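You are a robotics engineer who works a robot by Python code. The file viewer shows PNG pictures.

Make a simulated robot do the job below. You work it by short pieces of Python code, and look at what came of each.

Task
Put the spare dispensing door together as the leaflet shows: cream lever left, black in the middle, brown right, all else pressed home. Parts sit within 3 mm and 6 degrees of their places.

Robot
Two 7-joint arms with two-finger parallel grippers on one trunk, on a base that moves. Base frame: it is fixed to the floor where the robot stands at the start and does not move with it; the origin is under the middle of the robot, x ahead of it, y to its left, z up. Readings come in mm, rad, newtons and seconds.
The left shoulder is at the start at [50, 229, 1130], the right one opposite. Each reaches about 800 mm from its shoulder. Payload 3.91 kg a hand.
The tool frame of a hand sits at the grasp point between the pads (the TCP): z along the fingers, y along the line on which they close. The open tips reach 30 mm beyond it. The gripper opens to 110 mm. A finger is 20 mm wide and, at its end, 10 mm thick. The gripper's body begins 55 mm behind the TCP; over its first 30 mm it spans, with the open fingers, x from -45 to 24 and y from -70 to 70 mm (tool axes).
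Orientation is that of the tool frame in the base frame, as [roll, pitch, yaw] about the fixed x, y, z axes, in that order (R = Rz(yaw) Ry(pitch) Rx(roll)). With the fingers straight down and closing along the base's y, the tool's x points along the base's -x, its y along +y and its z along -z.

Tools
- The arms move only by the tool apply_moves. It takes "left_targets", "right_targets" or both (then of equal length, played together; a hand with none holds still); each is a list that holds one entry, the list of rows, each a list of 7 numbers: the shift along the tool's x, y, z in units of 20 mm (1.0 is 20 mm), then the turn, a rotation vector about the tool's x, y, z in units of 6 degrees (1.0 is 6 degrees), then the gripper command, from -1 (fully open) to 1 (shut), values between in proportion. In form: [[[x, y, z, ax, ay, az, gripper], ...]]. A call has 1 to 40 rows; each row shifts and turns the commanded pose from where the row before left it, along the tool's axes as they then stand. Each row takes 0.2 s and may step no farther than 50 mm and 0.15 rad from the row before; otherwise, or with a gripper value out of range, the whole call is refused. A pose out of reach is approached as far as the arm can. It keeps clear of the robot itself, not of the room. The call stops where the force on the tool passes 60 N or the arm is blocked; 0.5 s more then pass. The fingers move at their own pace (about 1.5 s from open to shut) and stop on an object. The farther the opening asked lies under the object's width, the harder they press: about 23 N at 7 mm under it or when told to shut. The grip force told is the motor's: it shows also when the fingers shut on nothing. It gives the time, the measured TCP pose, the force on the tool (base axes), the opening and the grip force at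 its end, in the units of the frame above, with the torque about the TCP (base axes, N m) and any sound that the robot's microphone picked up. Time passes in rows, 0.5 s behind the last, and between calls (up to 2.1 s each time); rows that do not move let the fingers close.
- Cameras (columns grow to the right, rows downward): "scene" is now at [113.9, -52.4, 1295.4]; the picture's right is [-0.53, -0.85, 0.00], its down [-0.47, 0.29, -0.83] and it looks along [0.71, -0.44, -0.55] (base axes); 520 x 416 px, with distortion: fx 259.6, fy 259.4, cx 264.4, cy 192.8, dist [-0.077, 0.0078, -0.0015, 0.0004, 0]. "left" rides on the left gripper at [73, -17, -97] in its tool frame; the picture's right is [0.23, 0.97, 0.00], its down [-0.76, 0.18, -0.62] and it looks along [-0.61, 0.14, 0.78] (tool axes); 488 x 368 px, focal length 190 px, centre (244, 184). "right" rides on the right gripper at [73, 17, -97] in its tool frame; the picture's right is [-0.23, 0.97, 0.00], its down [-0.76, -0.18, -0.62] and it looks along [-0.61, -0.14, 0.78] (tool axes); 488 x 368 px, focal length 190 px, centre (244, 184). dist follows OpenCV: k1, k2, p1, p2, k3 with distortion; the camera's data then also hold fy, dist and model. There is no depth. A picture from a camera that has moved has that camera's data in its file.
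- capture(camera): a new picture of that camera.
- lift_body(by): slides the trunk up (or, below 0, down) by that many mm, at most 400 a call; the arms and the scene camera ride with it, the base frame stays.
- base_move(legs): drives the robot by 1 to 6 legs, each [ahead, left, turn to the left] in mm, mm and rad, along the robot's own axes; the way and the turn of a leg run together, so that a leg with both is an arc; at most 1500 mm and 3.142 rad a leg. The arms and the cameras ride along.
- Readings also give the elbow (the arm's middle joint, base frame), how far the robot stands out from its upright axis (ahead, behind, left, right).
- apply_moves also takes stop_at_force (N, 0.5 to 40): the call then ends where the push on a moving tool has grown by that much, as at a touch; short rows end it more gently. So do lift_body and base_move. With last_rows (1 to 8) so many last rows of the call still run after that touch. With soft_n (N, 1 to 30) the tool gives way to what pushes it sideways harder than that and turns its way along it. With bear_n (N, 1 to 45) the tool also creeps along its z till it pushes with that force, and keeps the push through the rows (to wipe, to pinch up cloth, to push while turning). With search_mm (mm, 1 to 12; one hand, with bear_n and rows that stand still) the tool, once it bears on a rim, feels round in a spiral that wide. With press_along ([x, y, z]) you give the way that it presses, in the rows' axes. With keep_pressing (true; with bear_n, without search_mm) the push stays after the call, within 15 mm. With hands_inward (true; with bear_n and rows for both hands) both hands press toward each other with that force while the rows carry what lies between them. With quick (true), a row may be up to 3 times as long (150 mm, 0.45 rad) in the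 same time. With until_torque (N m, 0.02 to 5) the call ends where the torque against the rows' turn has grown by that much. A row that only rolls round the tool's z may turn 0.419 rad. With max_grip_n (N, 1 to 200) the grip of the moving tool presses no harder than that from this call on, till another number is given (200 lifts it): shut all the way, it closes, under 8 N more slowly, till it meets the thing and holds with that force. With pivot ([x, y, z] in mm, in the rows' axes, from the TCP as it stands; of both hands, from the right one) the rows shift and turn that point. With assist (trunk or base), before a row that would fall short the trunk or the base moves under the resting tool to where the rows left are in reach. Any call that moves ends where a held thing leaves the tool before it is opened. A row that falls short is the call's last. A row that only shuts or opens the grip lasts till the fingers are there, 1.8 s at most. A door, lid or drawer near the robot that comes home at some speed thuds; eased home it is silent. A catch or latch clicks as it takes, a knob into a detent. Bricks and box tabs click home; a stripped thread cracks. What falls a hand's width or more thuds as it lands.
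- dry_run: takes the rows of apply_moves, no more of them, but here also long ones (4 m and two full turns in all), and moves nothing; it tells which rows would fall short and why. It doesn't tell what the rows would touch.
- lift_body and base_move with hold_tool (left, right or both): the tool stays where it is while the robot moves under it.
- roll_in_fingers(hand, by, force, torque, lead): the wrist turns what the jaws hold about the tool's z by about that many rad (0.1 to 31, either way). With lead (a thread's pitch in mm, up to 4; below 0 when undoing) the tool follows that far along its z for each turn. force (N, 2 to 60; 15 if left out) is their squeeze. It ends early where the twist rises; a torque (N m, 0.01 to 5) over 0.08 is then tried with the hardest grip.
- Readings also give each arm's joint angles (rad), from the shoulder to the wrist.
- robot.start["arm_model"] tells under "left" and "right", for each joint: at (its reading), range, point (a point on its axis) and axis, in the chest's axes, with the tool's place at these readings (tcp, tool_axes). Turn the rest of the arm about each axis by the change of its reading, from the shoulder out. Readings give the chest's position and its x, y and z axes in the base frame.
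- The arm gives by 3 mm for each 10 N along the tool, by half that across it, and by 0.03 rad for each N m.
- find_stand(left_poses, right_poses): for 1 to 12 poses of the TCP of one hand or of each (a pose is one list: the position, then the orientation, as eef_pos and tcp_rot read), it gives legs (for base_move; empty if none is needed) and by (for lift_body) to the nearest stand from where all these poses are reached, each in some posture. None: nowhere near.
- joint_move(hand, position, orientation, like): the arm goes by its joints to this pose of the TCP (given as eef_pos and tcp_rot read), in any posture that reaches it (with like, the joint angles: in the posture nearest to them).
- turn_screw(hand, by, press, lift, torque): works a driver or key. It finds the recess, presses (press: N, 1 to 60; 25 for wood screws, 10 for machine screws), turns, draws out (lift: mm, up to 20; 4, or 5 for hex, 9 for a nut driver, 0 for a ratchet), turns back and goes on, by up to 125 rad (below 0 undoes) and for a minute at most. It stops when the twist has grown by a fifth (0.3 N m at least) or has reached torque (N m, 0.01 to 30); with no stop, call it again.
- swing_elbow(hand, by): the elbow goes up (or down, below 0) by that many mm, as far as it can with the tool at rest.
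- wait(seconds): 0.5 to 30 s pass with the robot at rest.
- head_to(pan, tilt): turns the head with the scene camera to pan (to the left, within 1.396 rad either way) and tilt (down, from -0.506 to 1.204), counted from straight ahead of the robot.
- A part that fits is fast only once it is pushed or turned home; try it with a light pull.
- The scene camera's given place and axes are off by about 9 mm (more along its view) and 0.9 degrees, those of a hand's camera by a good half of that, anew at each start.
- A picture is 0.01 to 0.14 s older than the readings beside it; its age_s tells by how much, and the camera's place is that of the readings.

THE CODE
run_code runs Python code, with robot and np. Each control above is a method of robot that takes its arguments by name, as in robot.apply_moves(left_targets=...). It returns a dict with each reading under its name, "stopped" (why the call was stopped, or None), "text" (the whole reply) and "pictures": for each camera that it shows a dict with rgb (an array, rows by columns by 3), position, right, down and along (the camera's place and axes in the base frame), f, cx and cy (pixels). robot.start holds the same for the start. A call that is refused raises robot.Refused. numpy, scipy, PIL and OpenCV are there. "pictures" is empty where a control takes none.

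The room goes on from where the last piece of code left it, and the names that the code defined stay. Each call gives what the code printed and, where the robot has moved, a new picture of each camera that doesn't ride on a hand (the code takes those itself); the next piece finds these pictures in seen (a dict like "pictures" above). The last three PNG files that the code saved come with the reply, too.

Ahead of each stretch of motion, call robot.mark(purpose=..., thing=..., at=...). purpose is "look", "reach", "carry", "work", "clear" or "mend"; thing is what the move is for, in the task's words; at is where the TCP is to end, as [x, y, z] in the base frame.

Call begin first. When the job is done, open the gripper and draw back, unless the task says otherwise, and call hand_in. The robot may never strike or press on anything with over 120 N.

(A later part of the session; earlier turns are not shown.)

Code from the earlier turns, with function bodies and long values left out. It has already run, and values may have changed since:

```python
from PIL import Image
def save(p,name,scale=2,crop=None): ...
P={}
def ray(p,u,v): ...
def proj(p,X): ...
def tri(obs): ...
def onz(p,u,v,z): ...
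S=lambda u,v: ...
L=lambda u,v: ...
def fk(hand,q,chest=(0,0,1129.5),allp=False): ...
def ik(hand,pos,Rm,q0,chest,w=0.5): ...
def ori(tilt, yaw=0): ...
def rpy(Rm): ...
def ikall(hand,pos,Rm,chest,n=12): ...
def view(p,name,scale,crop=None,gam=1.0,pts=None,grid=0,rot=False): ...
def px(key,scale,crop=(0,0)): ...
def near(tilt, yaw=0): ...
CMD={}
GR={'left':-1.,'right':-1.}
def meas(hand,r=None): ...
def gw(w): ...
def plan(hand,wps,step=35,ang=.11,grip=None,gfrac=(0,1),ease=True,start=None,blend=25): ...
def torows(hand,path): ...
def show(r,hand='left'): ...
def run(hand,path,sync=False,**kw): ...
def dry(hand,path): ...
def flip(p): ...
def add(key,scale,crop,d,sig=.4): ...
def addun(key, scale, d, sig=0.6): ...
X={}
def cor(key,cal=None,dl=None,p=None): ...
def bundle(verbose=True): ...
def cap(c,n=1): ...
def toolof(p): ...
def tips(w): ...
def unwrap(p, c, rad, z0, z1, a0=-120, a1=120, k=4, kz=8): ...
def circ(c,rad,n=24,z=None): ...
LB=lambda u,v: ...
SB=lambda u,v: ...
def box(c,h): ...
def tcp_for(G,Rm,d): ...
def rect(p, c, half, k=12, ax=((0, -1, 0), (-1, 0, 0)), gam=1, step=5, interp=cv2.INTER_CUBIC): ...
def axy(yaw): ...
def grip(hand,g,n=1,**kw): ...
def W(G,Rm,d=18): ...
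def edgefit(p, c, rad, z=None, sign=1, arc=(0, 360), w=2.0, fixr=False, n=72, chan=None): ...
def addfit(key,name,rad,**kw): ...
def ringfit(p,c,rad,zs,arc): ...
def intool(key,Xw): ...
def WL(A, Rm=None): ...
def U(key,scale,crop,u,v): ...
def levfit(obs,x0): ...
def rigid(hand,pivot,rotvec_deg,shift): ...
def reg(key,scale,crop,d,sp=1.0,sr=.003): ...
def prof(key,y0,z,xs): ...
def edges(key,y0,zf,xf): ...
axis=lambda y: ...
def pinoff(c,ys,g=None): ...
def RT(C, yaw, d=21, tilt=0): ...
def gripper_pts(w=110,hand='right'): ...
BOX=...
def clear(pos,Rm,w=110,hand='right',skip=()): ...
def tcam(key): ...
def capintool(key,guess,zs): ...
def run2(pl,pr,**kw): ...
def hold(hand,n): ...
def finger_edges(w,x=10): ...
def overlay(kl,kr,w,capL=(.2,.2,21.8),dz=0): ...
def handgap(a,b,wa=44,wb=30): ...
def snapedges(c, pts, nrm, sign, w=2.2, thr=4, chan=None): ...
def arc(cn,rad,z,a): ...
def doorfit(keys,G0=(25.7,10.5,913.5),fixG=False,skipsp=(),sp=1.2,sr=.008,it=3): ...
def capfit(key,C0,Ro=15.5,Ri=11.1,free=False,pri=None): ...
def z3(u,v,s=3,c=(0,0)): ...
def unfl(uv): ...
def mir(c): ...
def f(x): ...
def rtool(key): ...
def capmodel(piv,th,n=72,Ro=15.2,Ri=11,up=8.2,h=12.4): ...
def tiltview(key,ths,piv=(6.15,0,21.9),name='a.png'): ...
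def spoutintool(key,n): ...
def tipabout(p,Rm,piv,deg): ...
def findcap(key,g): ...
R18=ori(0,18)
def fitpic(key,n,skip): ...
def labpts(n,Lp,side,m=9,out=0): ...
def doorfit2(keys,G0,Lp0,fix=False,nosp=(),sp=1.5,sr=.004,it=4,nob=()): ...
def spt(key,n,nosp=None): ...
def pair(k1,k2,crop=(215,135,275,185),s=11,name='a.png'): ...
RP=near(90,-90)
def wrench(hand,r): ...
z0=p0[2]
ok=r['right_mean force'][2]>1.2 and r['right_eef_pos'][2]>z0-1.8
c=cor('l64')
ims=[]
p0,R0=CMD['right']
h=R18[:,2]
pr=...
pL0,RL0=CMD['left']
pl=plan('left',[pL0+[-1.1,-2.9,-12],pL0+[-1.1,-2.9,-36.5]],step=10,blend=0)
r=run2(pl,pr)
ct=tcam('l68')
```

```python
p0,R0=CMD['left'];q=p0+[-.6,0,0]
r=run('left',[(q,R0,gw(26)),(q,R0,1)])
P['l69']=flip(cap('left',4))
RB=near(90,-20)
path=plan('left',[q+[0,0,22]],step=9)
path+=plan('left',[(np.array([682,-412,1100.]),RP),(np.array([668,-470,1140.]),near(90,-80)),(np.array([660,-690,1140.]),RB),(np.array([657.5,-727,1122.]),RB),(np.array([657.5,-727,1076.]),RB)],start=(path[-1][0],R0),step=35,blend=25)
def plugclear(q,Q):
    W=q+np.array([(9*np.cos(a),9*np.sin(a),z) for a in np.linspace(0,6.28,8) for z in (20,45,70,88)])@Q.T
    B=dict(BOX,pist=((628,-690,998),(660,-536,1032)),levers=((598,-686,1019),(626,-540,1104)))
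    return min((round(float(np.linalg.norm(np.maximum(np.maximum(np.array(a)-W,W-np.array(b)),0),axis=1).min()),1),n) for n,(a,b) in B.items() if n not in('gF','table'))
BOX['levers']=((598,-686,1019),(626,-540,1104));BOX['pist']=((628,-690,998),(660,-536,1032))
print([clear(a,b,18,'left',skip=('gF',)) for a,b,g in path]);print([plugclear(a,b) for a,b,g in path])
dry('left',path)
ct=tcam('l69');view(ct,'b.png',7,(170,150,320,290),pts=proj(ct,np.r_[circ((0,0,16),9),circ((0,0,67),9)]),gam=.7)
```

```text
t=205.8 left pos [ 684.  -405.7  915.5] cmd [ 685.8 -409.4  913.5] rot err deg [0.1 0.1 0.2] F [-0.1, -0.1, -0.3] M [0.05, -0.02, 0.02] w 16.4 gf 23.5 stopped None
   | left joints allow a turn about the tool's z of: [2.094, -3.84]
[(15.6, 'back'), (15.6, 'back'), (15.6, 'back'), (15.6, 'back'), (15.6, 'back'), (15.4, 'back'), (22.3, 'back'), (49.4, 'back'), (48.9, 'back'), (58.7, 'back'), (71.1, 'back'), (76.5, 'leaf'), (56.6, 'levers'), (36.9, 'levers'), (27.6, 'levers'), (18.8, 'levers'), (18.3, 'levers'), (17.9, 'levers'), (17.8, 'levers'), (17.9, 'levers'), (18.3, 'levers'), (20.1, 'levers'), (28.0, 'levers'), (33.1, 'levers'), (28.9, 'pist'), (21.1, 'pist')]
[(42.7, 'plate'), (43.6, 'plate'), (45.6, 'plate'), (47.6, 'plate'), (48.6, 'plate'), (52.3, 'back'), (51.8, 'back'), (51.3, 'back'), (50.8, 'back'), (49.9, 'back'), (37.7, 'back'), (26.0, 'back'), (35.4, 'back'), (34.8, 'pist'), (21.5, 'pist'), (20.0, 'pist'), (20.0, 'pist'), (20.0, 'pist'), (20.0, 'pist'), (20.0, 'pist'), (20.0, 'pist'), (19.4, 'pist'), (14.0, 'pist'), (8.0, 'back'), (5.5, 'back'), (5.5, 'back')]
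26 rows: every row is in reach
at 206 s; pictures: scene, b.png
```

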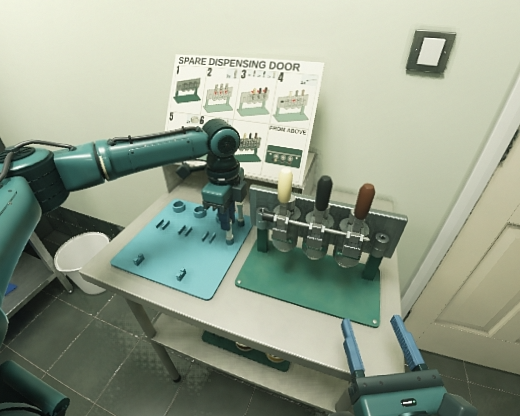

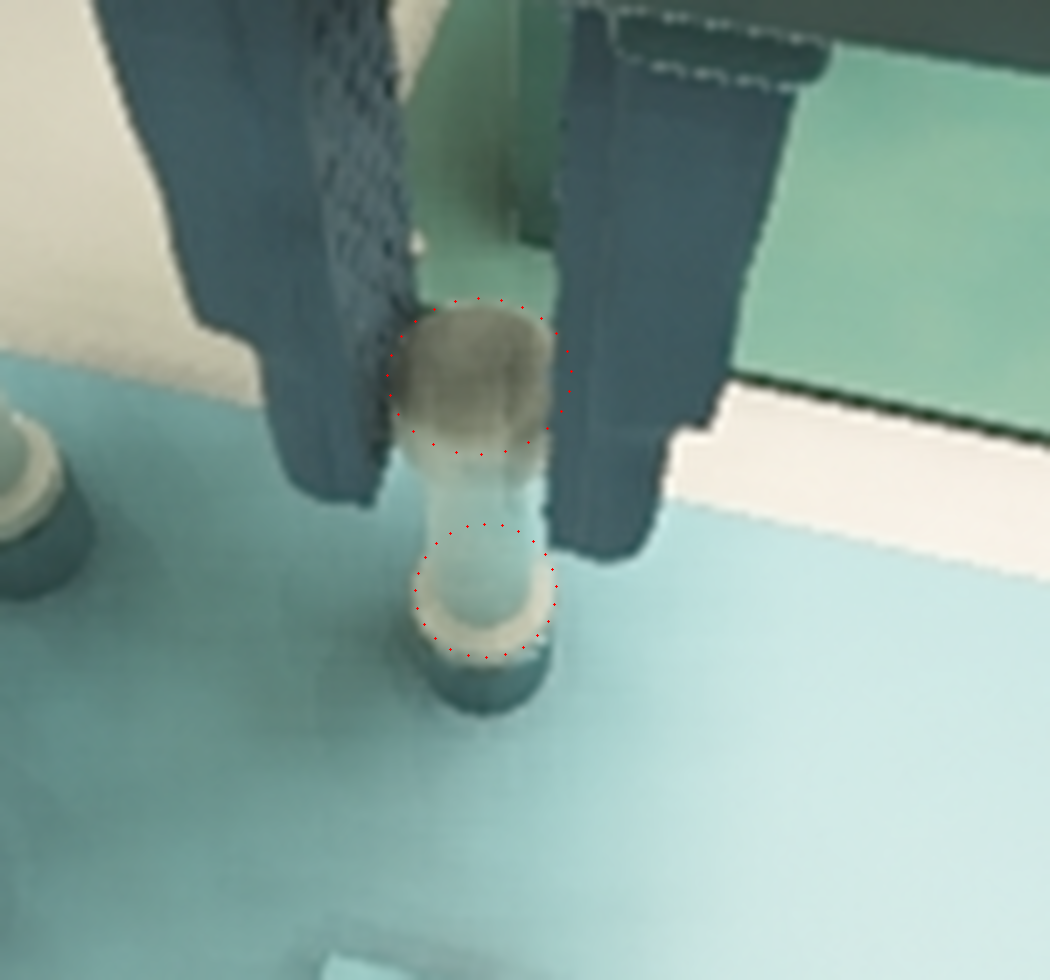

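```python
path=plan('left',[q+[0,0,22]],step=9)
path+=plan('left',[(np.array([682,-412,1100.]),RP),(np.array([668,-470,1142.]),near(90,-80)),(np.array([660,-690,1142.]),RB),(np.array([656.8,-727.5,1122.]),RB),(np.array([656.8,-727.5,1076.]),RB)],start=(path[-1][0],R0),step=30,blend=25)
robot.mark(purpose='carry',thing='plug',at=[656,-725,1076])
r=run('left',path);print(r['left_joint angles'],r['chest position'])
P['l70']=flip(cap('left',4));P['r70']=flip(cap('right',4));P['s70']=cap('scene',4)
ct=tcam('l70');print(toolof(P['l70'])[0],intool('l70',X['hR']))
view(ct,'a.png',9,(190,170,300,280),pts=proj(ct,np.r_[circ((0,0,16),9),circ((0,0,67),9)]),gam=.7)
view(flip(cor('r70')),'b.png',10,(220,0,330,100),gam=.8);view(P['l70'],'c.png',2.5)
```

```text
t=211.8 left pos [ 657.1 -725.1 1077.3] cmd [ 656.8 -727.5 1076. ] rot err deg [-0.1  0.2  0. ] F [-0.3, -0.1, -0.1] M [0.01, -0.01, -0.01] w 16.4 gf 22.8 stopped None
   | left joints allow a turn about the tool's z of: [3.665, -2.618]
[1.96, -0.073, -1.712, 1.026, 1.993, -1.634, 0.735] [164.7, -655.2, 1127.4]
[ 657.685 -725.275 1076.069] [[ 1.239 -0.201 97.565]]
at 212 s; pictures: scene, a.png, b.png, c.png
```

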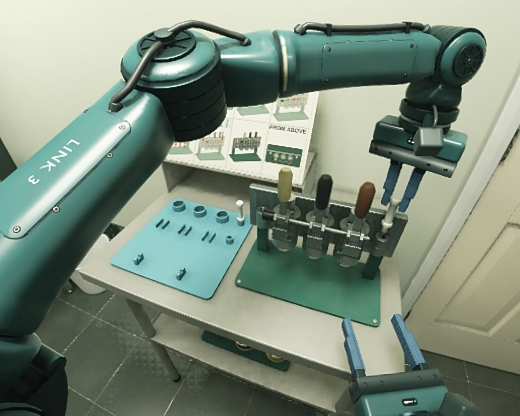

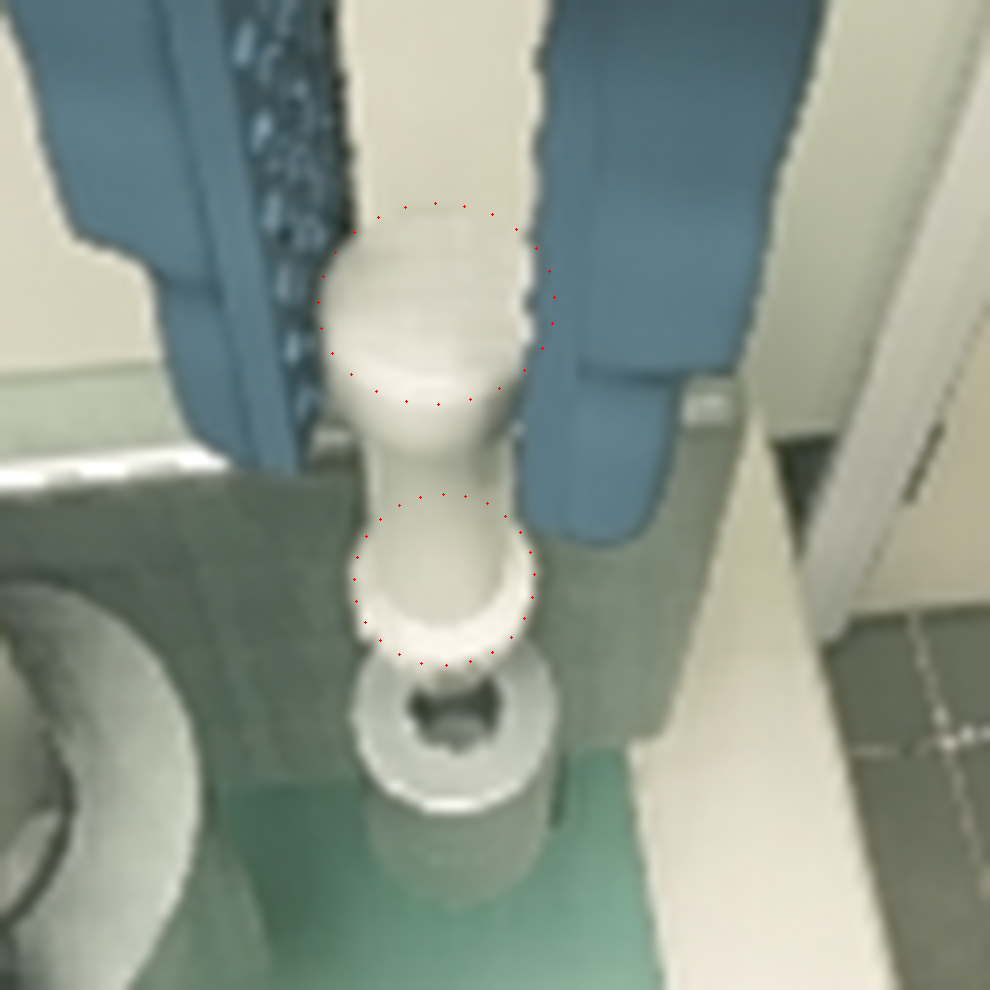

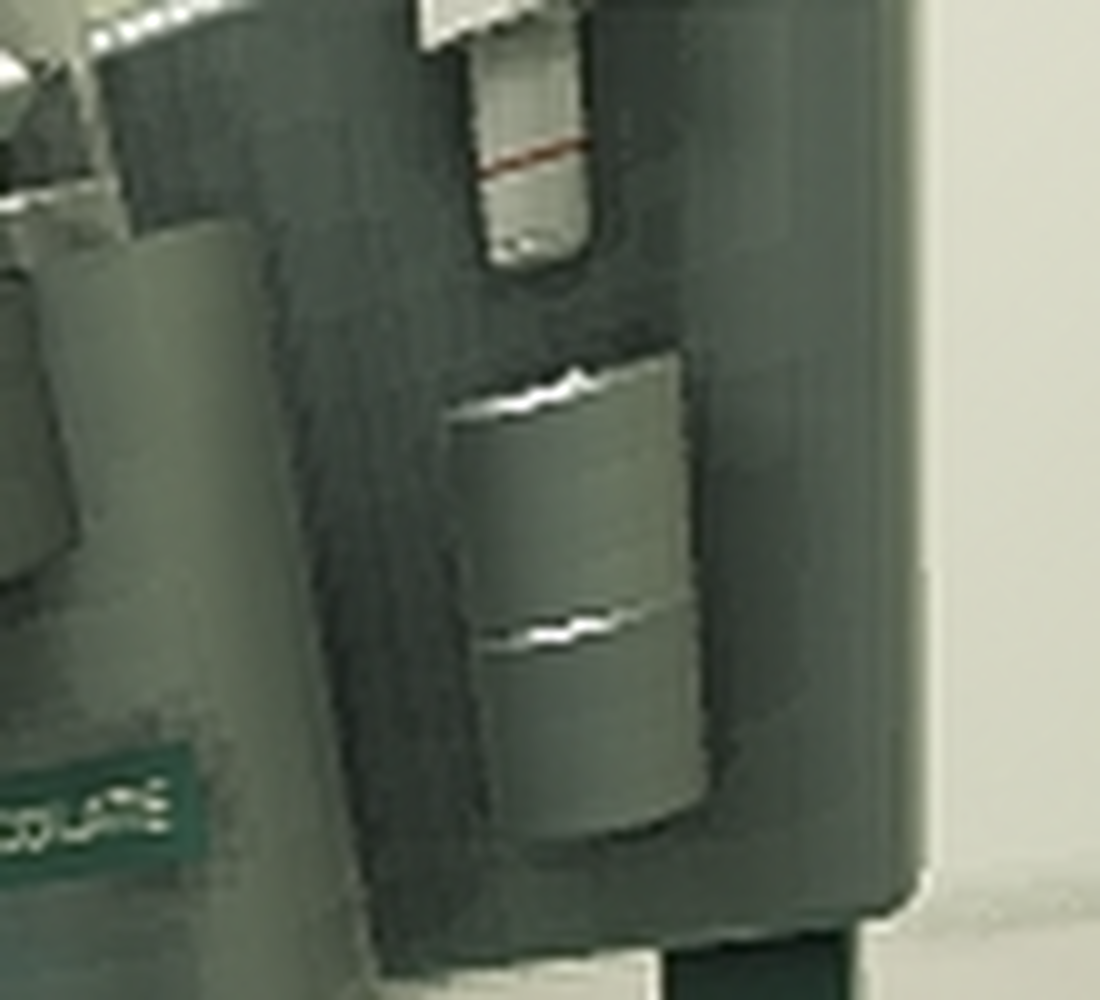

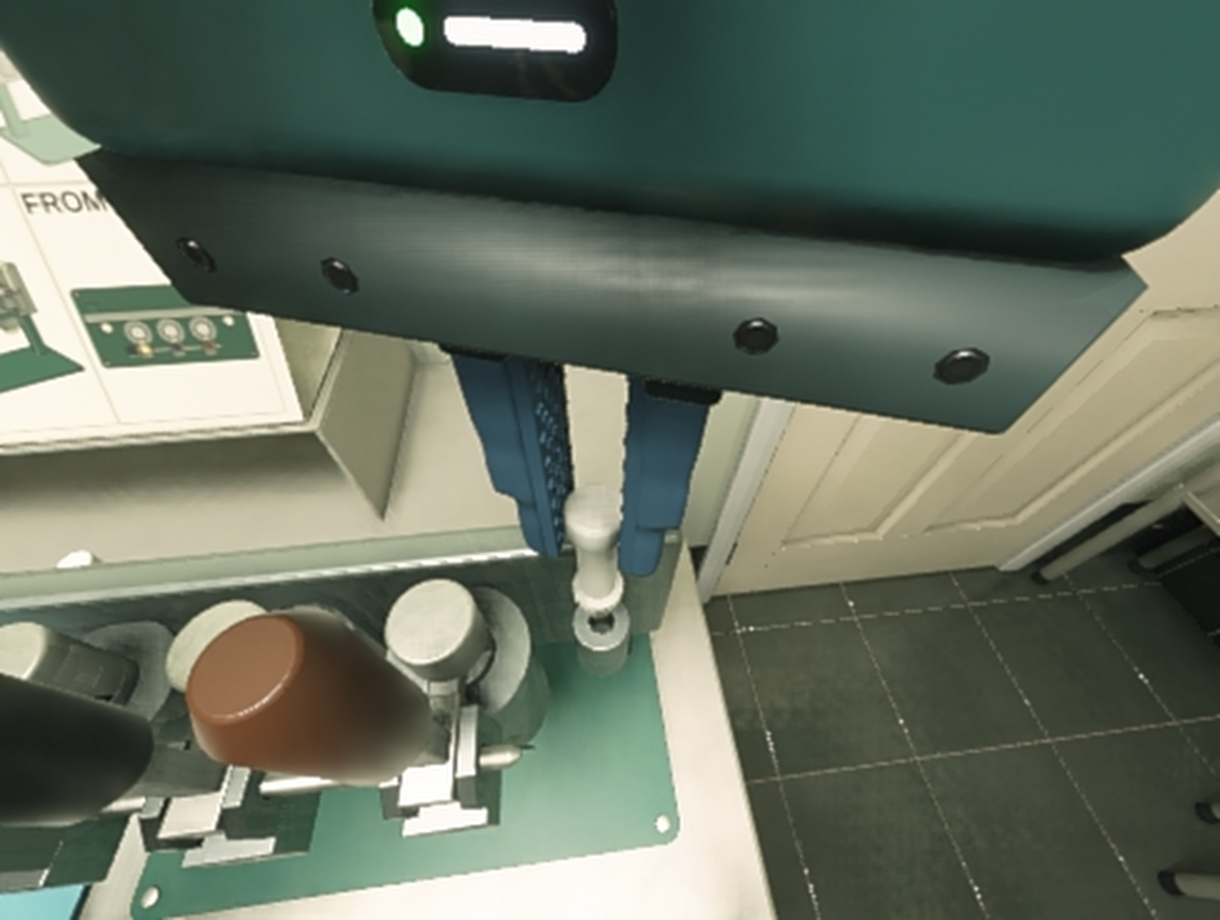

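```python
def plugmeas(kl,zb,g=(0,0)):
    ct=tcam(kl)
    col=edgefit(ct,[0,0,67],9,sign=-1,w=1.5,arc=(75,285),fixr=False);print('collar',col)
    col=edgefit(ct,[0,0,67],9,sign=-1,w=1.5,arc=(75,285),fixr=True);print('collar',col)
    b=edgefit(ct,[g[0],g[1],zb],12,sign=-1,w=2,arc=(60,300));print('boss',b)
    h=edgefit(ct,b[0],5.5,sign=1,w=1.5,arc=(70,290));print('hole',h)
    ims=[rect(ct,(0,0,z),16,k=14,ax=((0,-1,0),(1,0,0)),gam=1.3) for z in (16,67,zb)]
    Image.fromarray(np.hstack(ims)).save('a.png')
plugmeas('l70',98.3,(1,0))
c=cor('r70');d=X['hR'][:2]-c['position'][:2];d/=np.linalg.norm(d);print('view dir',d,c['position'])
Image.fromarray(rect(c,np.r_[X['hR'][:2],980],(20,28),k=16,ax=((d[1],-d[0],0),(0,0,-1)),gam=.8)).save('b.png')
```

```text
collar (array([ 0.43 ,  0.176, 67.   ]), np.float64(9.073216248184947), np.float64(0.22920580346422562))
collar (array([ 0.521,  0.166, 67.   ]), 9, np.float64(0.23356795531771202))
boss (array([ 1.737, -1.218, 98.3  ]), np.float64(11.457791996377473), np.float64(0.11406738778291355))
hole (array([ 1.411, -1.312, 98.3  ]), np.float64(5.235801054118956), np.float64(0.18177769288556667))
view dir [0.968 0.251] [ 418.469 -786.625  988.835]
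at 212 s; pictures: a.png, b.png
```

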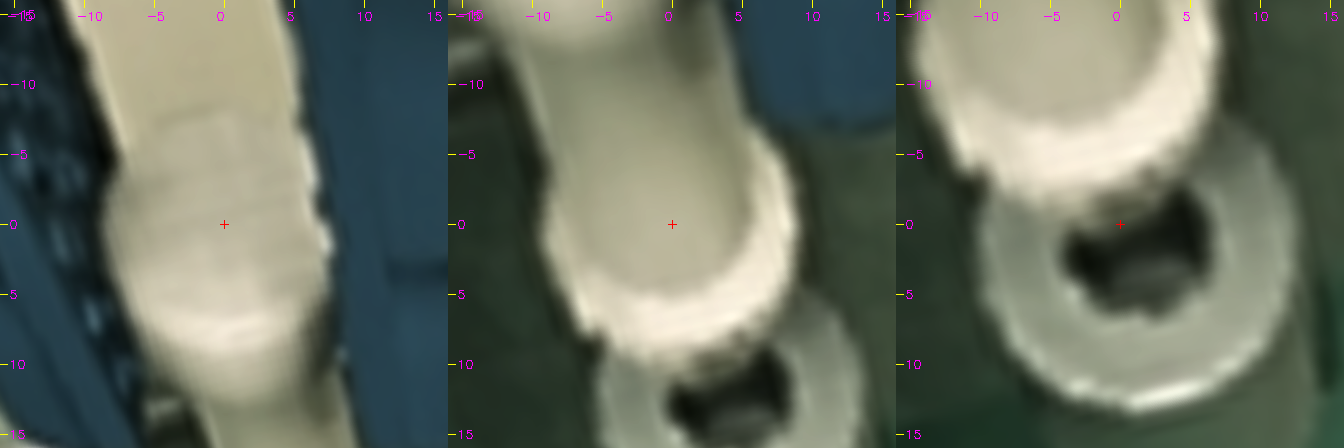

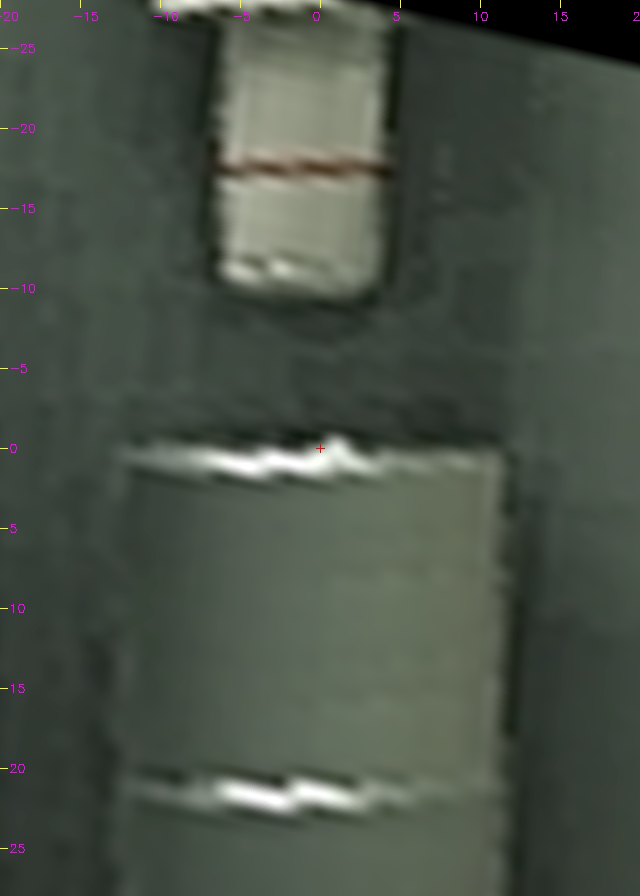

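```python
p0,R0=CMD['left']
a=p0+[-1.65,-1.1,-8]
path=[(p0+[-1.65,-1.1,-4],R0,1),(a,R0,1)]+[(a+[0,0,-1.5*i],R0,1) for i in range(1,10)]
robot.mark(purpose='work',thing='plug',at=[655,-726,1050])
r=run('left',path,stop_at_force=4.5)
P['l71']=flip(cap('left',4));P['r71']=flip(cap('right',4))
def sideview(key,name='b.png'):
    c=cor(key);d=X['hR'][:2]-c['position'][:2];d/=np.linalg.norm(d)
    Image.fromarray(rect(c,np.r_[X['hR'][:2],985],(20,24),k=16,ax=((d[1],-d[0],0),(0,0,-1)),gam=.8)).save(name)
sideview('r71');ct=tcam('l71');view(ct,'a.png',9,(190,170,300,280),pts=proj(ct,np.r_[circ((0,0,16),9),circ((0,0,67),9)]),gam=.9)
```

```text
t=214.3 left pos [ 655.2 -726.2 1056.9] cmd [ 655.2 -728.6 1054.5] rot err deg [-0.1  0.2  0. ] F [-0.2, 0.0, -0.6] M [-0.01, -0.02, -0.01] w 16.4 gf 23.1 stopped None
   | left joints allow a turn about the tool's z of: [3.665, -2.618]
at 214 s; pictures: scene, b.png, a.png
```

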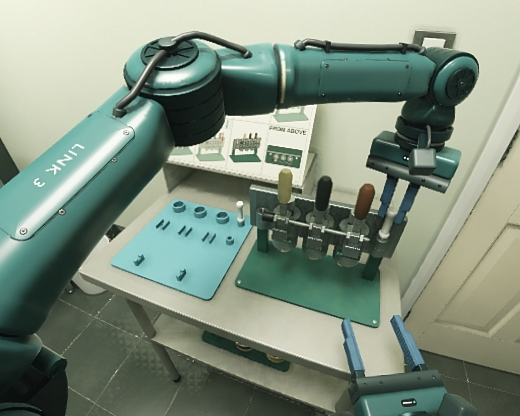

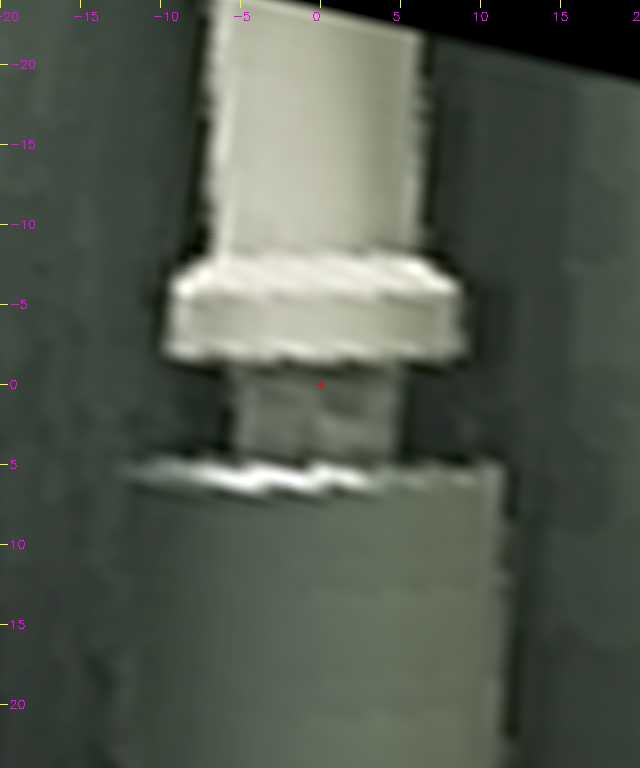

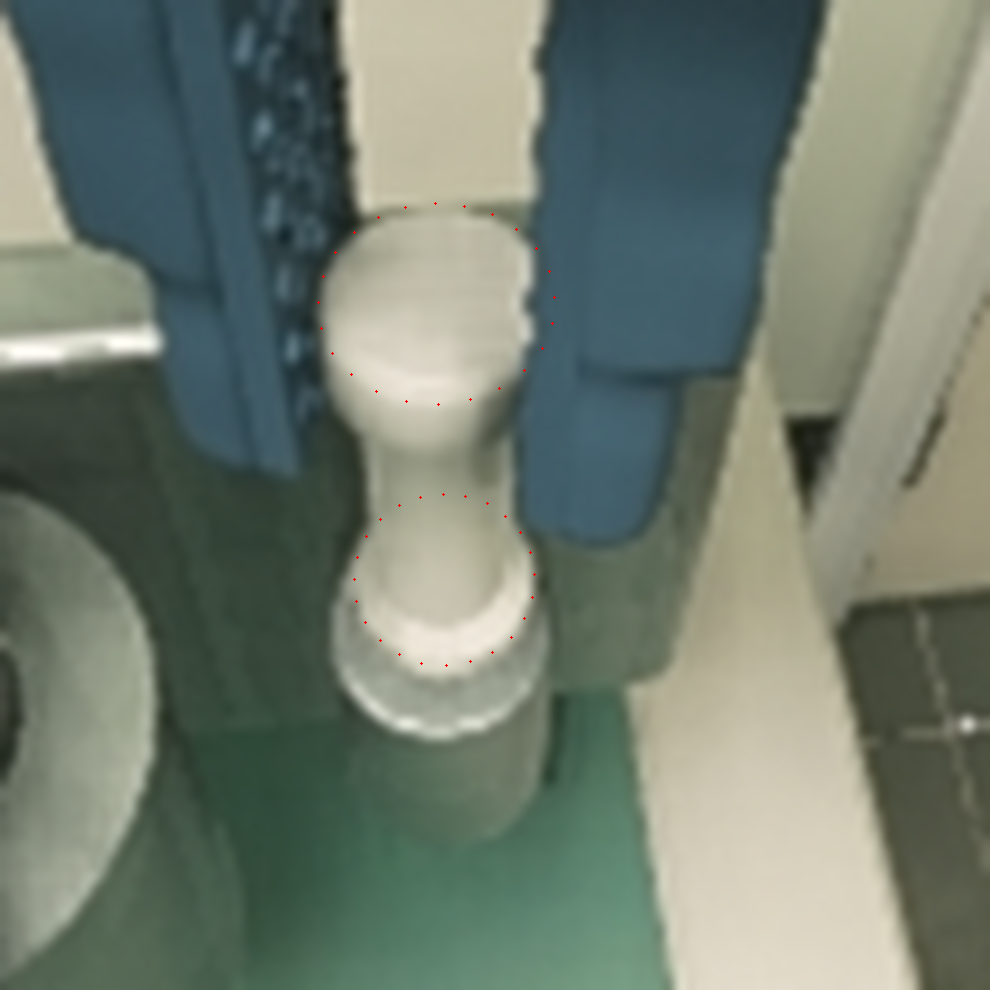

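```python
p0,R0=CMD['left']
r=run('left',[(p0+[0,0,-1.5*i],R0,1) for i in range(1,10)],stop_at_force=15)
P['l72']=flip(cap('left',4));P['r72']=flip(cap('right',4))
sideview('r72');ct=tcam('l72');view(ct,'a.png',9,(190,170,300,280),pts=proj(ct,np.r_[circ((0,0,16),9),circ((0,0,67),9)]),gam=.9)
```

```text
t=216.3 left pos [ 654.2 -725.6 1050.3] cmd [ 655.2 -728.6 1041. ] rot err deg [-0.  -0.2  0. ] F [-0.6, 0.4, 13.6] M [0.11, -0.11, -0.09] w 16.4 gf 23.4 stopped None
   | left joints allow a turn about the tool's z of: [3.665, -2.618]
   | heard: snap
at 216 s; pictures: scene, b.png, a.png
```

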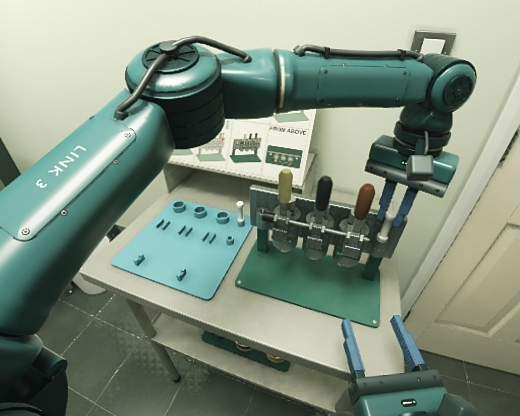

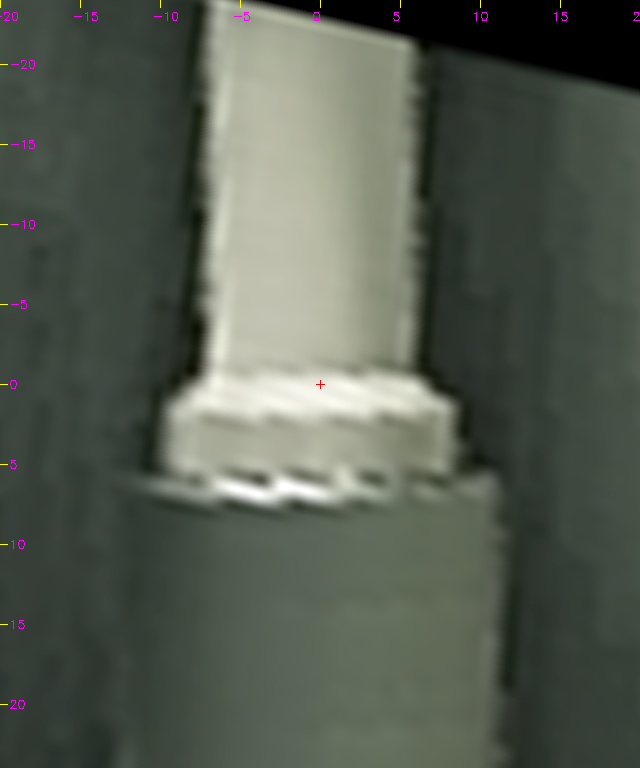

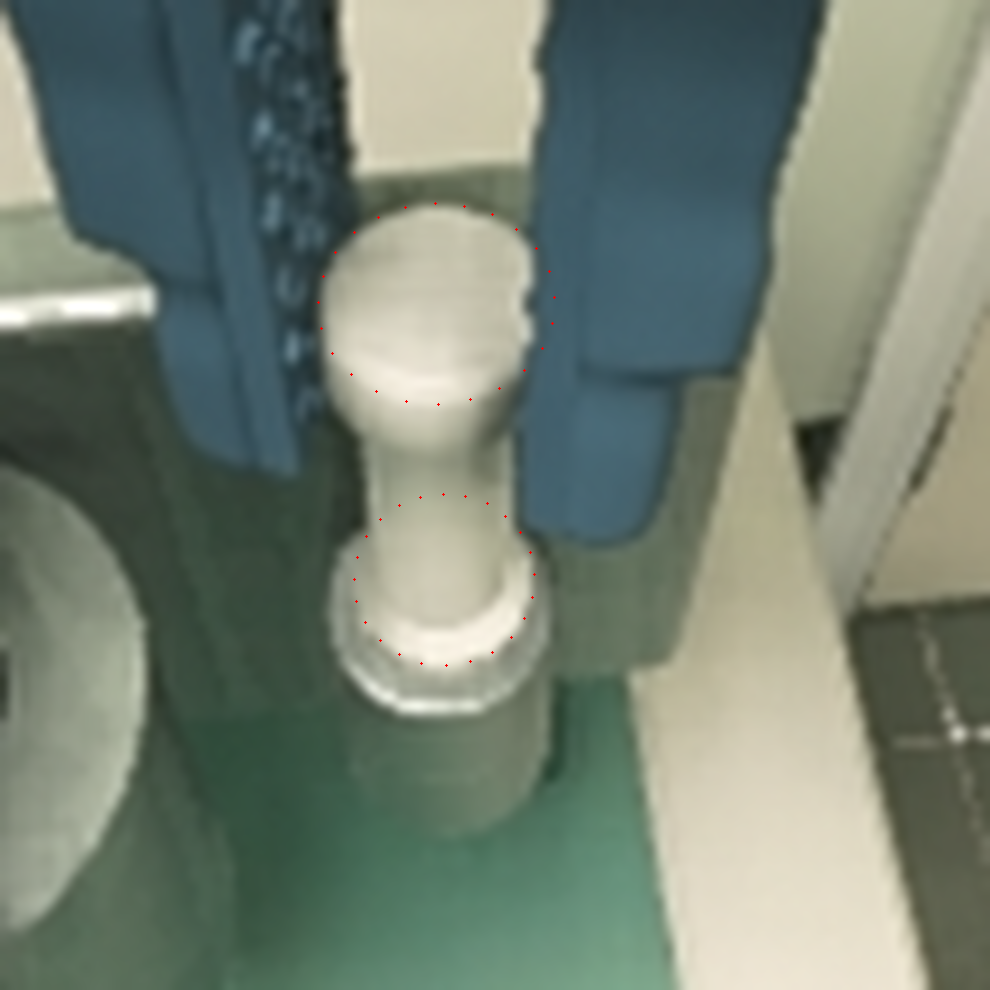

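```python
p0,R0=CMD['left']
robot.mark(purpose='clear',thing='plug',at=[656,-727,1095])
r=run('left',[(p0+[0,0,d],R0,1) for d in (4,7.5)]+[(p0+[0,0,7.5],R0,gw(29))])
p0,R0=CMD['left']
RG=near(90,3)
path=plan('left',[p0+[0,0,42],(np.array([672,-660,1105.]),near(90,-15)),(np.array([735,-470,1075.]),near(90,0)),(np.array([755.5,-411,1000.]),RG),(np.array([755.5,-410,950.]),RG)],step=35,blend=20,grip=gw(32))
BOX['plugR']=((647,-734,978),(665,-716,1034.5));BOX['leaf']=((822,-548,930),(1000,-125,945));BOX.pop('gF',None)
for k in range(8): BOX['leaf%d'%k]=((824+.58*(35*k),-548,943+35*k),(1100,-125,943+35*(k+1)))
print([clear(a,b,32,'left') for a,b,g in path]);print('at grip',clear(np.array([755.5,-410,913]),RG,32,'left',skip=('gB',)))
dry('left',path)
```

```text
t=217.2 left pos [ 654.3 -725.6 1050.4] cmd [ 655.2 -728.6 1048.5] rot err deg [0.1 0.  0. ] F [0.8, -0.3, -0.2] M [0.02, 0.01, 0.01] w 28.7 gf 0.1 stopped None
   | left joints allow a turn about the tool's z of: [3.665, -2.618]
   | heard: pop
[(5.0, 'plugR'), (20.7, 'plugR'), (31.5, 'levers'), (27.8, 'levers'), (35.7, 'levers'), (37.7, 'pist'), (39.5, 'pist'), (42.0, 'back'), (38.1, 'back'), (37.5, 'back'), (33.2, 'back'), (22.5, 'postL'), (32.4, 'postL'), (39.6, 'postL'), (25.0, 'postL'), (20.8, 'postL')]
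at grip (19.9, 'leaf0')
16 rows: every row is in reach
at 217 s; pictures: scene
```

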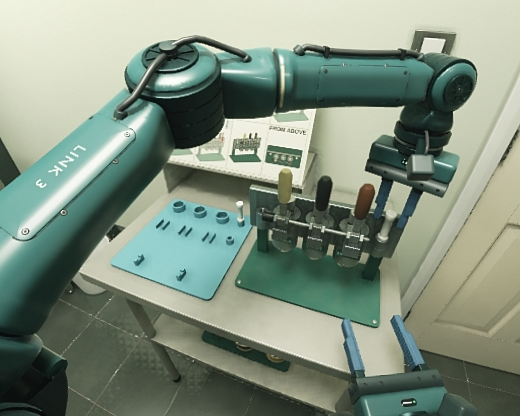

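```python
print(r['text'])
P['l73']=flip(cap('left',4));P['r73']=flip(cap('right',4))
c=cor('r73');d=X['hR'][:2]-c['position'][:2];d/=np.linalg.norm(d)
ims=[rect(cor('r72',None,None,{**P['r72'],'rgb':P[k]['rgb']}),np.r_[X['hR'][:2],985],(20,24),k=16,ax=((d[1],-d[0],0),(0,0,-1)),gam=.8) for k in ('r72','r73')]
Image.fromarray(np.hstack(ims)).save('b.png')
ct=tcam('l73');view(ct,'a.png',9,(190,170,300,280),pts=proj(ct,np.r_[circ((0,0,16),9),circ((0,0,67),9)]),gam=.9)
view(flip(cor('r73')),'c.png',5,(90,0,330,140),gam=.8)
```

```text
clock: 217.2
left_eef_pos: [654.3, -725.6, 1050.4]
left_tcp_rot: [3.14, -0.001, 2.793]
left_force: [0.8, -0.3, -0.2]
left_moment: [0.02, 0.01, 0.01]
left_gripper_width: 28.7
left_grasp_force: 0.1
left_joint angles: [1.925, -0.059, -1.749, 1.087, 1.974, -1.567, 0.764]
left_elbow: [506.0, -464.5, 1233.4]
right_eef_pos: [504.1, -733.1, 915.8]
right_tcp_rot: [0.378, -1.559, -3.141]
right_force: [-0.4, -0.3, -0.2]
right_moment: [-0.01, -0.03, 0.01]
right_gripper_width: 70.1
right_grasp_force: 0.1
right_joint angles: [0.276, 0.836, -1.365, 2.403, -1.134, -1.063, -1.621]
right_elbow: [278.8, -1101.0, 916.2]
left joints allow a turn about the tool's z of: [3.665, -2.618]
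trunk travel left (down, up): [-349.0, 154.0]
robot x, y, heading: [165.9, -652.2, -0.001]
stands out: [537.0, 295.0, 295.0, 509.0]
chest position: [166.0, -656.0, 1130.0]
chest axes: [[1.0, 0.0, 0.0], [0.0, 1.0, 0.0], [0.0, 0.0, 1.0]]
head pan, tilt: [0.33, 0.618]
heard: pop
at 217 s; pictures: b.png, a.png, c.png
```

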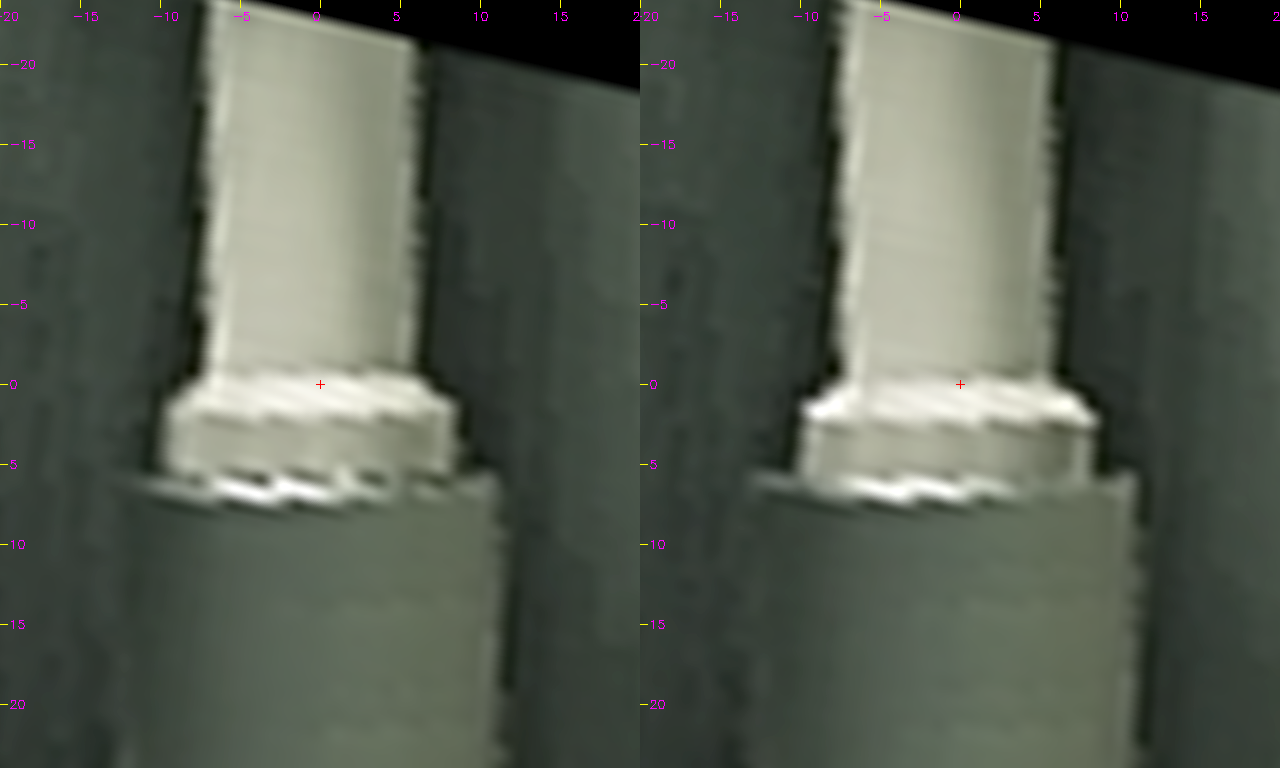

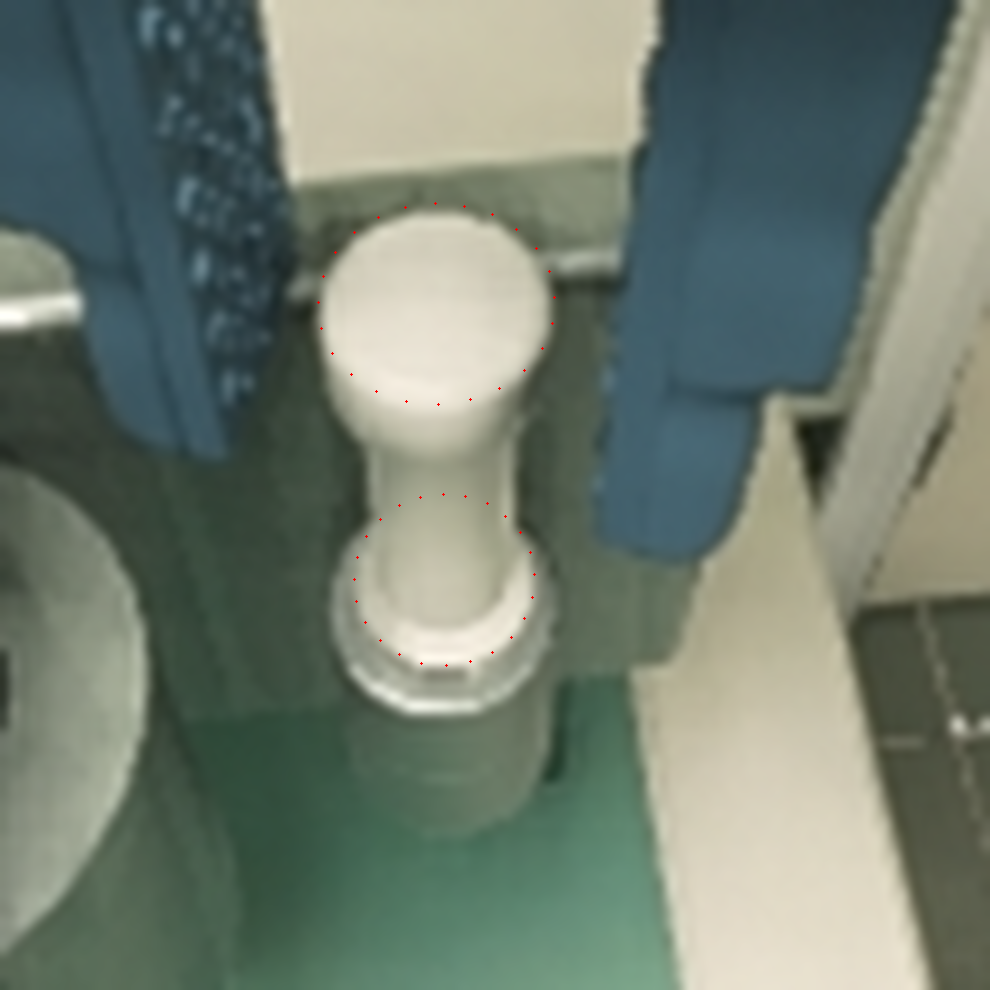

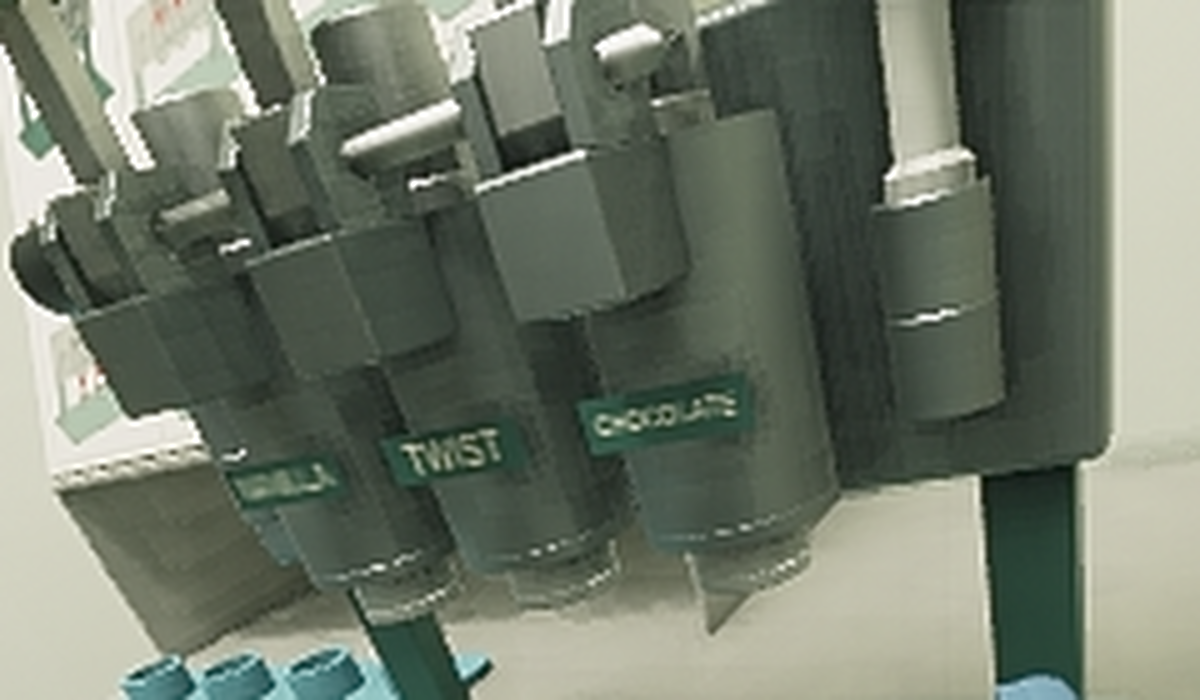

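```python
p0,R0=CMD['left']
robot.mark(purpose='mend',thing='plug',at=[655,-726,1064])
a=p0+[0,0,18]
r=run('left',[(p0+[0,0,9],R0,gw(29)),(a,R0,gw(29)),(a,R0,gw(0))])
r=run('left',[(a+[0,0,-1.5*i],R0,GR['left']) for i in range(1,10)],stop_at_force=13)
P['l74']=flip(cap('left',4));P['r74']=flip(cap('right',4))
def sidepair(keys):
    c=cor('r72');d=X['hR'][:2]-c['position'][:2];d/=np.linalg.norm(d)
    ims=[rect(cor('r72',None,None,{**P['r72'],'rgb':P[k]['rgb']}),np.r_[X['hR'][:2],982],(14,12),k=16,ax=((d[1],-d[0],0),(0,0,-1)),gam=.8) for k in keys]
    Image.fromarray(np.hstack(ims)).save('b.png')
sidepair(('r72','r73','r74'));view(tcam('l74'),'a.png',9,(190,170,300,280),gam=.9)
```

```text
t=218.7 left pos [ 653.4 -724.8 1068.5] cmd [ 655.2 -728.6 1066.5] rot err deg [ 0.  -0.  -0.1] F [-0.1, -0.1, -0.8] M [-0.01, 0.0, 0.01] w 0.0 gf 18.3 stopped None
   | left joints allow a turn about the tool's z of: [3.665, -2.618]
t=220.7 left pos [ 655.4 -725.6 1064.5] cmd [ 655.2 -728.6 1053. ] rot err deg [ 0.  -0.1  0. ] F [0.6, 0.0, 3.4] M [-0.01, -0.01, 0.01] w 0.0 gf 18.0 stopped stopped in row 7 (left hand): the force on the tool changed by as much as was asked; the commanded pose now lies on the row's line, as far along as the tool got
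   | left joints allow a turn about the tool's z of: [3.665, -2.618]
   | heard: snap
   | stopped in row 7 (left hand): the force on the tool changed by as much as was asked; the commanded pose now lies on the row's line, as far along as the tool got
at 221 s; pictures: scene, b.png, a.png
```

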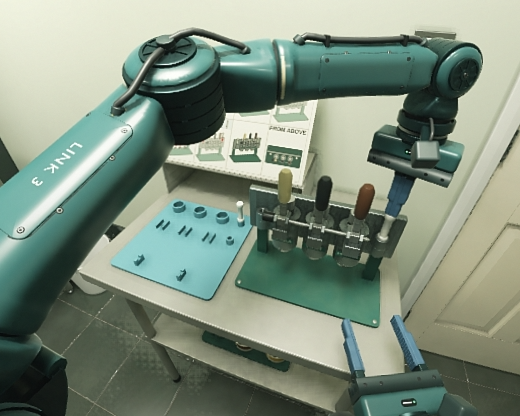

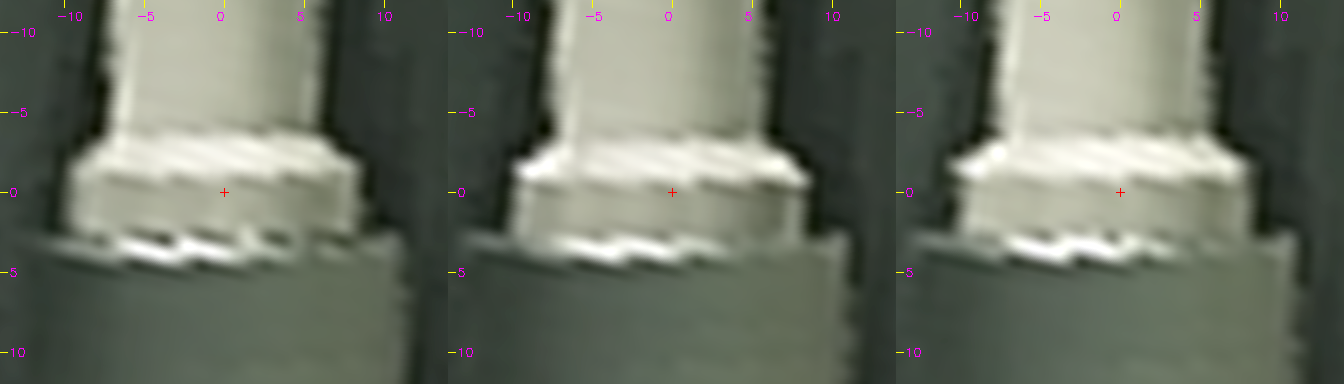

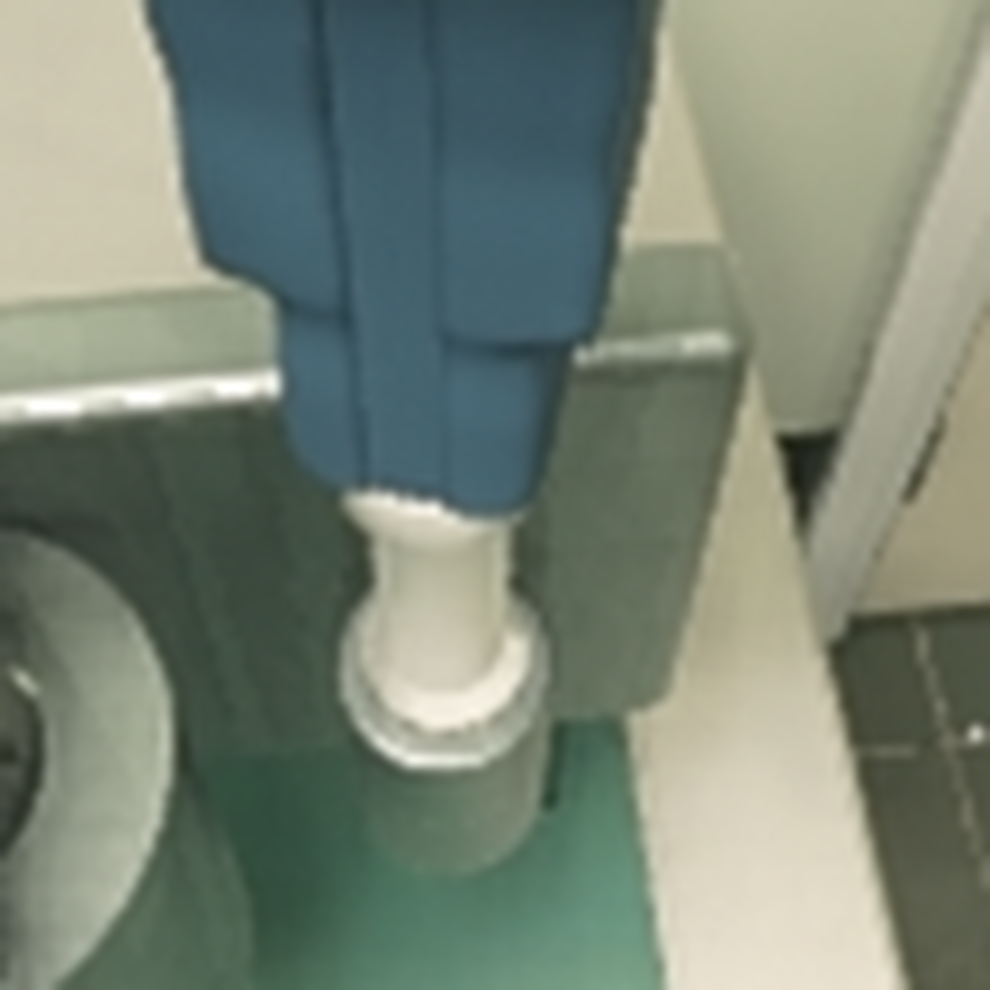

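```python
p0,R0=CMD['left']
robot.mark(purpose='reach',thing='plug',at=[756,-407,915])
path=plan('left',[p0+[0,0,6]],step=3,ease=False)
path+=plan('left',[p0+[0,0,30],(np.array([674,-660,1107.]),near(90,-15)),(np.array([738,-470,1078.]),near(90,0)),(np.array([756.5,-408,1003.]),RG),(np.array([756.5,-407.5,951.]),RG)],start=(path[-1][0],R0),step=35,blend=20,grip=gw(32),gfrac=(.1,.7))
print(min(clear(a,b,32,'left') for a,b,g in path[3:]))
r=run('left',path)
P['l75']=flip(cap('left',4));P['r75']=flip(cap('right',4))
sidepair(('r73','r74','r75'))
c=cor('l75');print(toolof(P['l75'])[0])
ims=[rect(c,np.r_[X['gB'][:2],z],16,k=12,gam=1.2) for z in (899,848)]
Image.fromarray(np.hstack(ims)).save('a.png');view(P['l75'],'c.png',2.5)
```

```text
(22.0, 'postL')
t=224.4 left pos [ 755.5 -407.5  952.4] cmd [ 756.5 -407.5  951. ] rot err deg [0.  0.1 0.5] F [-0.4, -0.6, -0.4] M [0.0, 0.01, -0.01] w 31.9 gf 0.1 stopped None
   | left joints allow a turn about the tool's z of: [3.491, -2.443]
[ 755.756 -407.289  953.325]
at 224 s; pictures: scene, b.png, a.png, c.png
```

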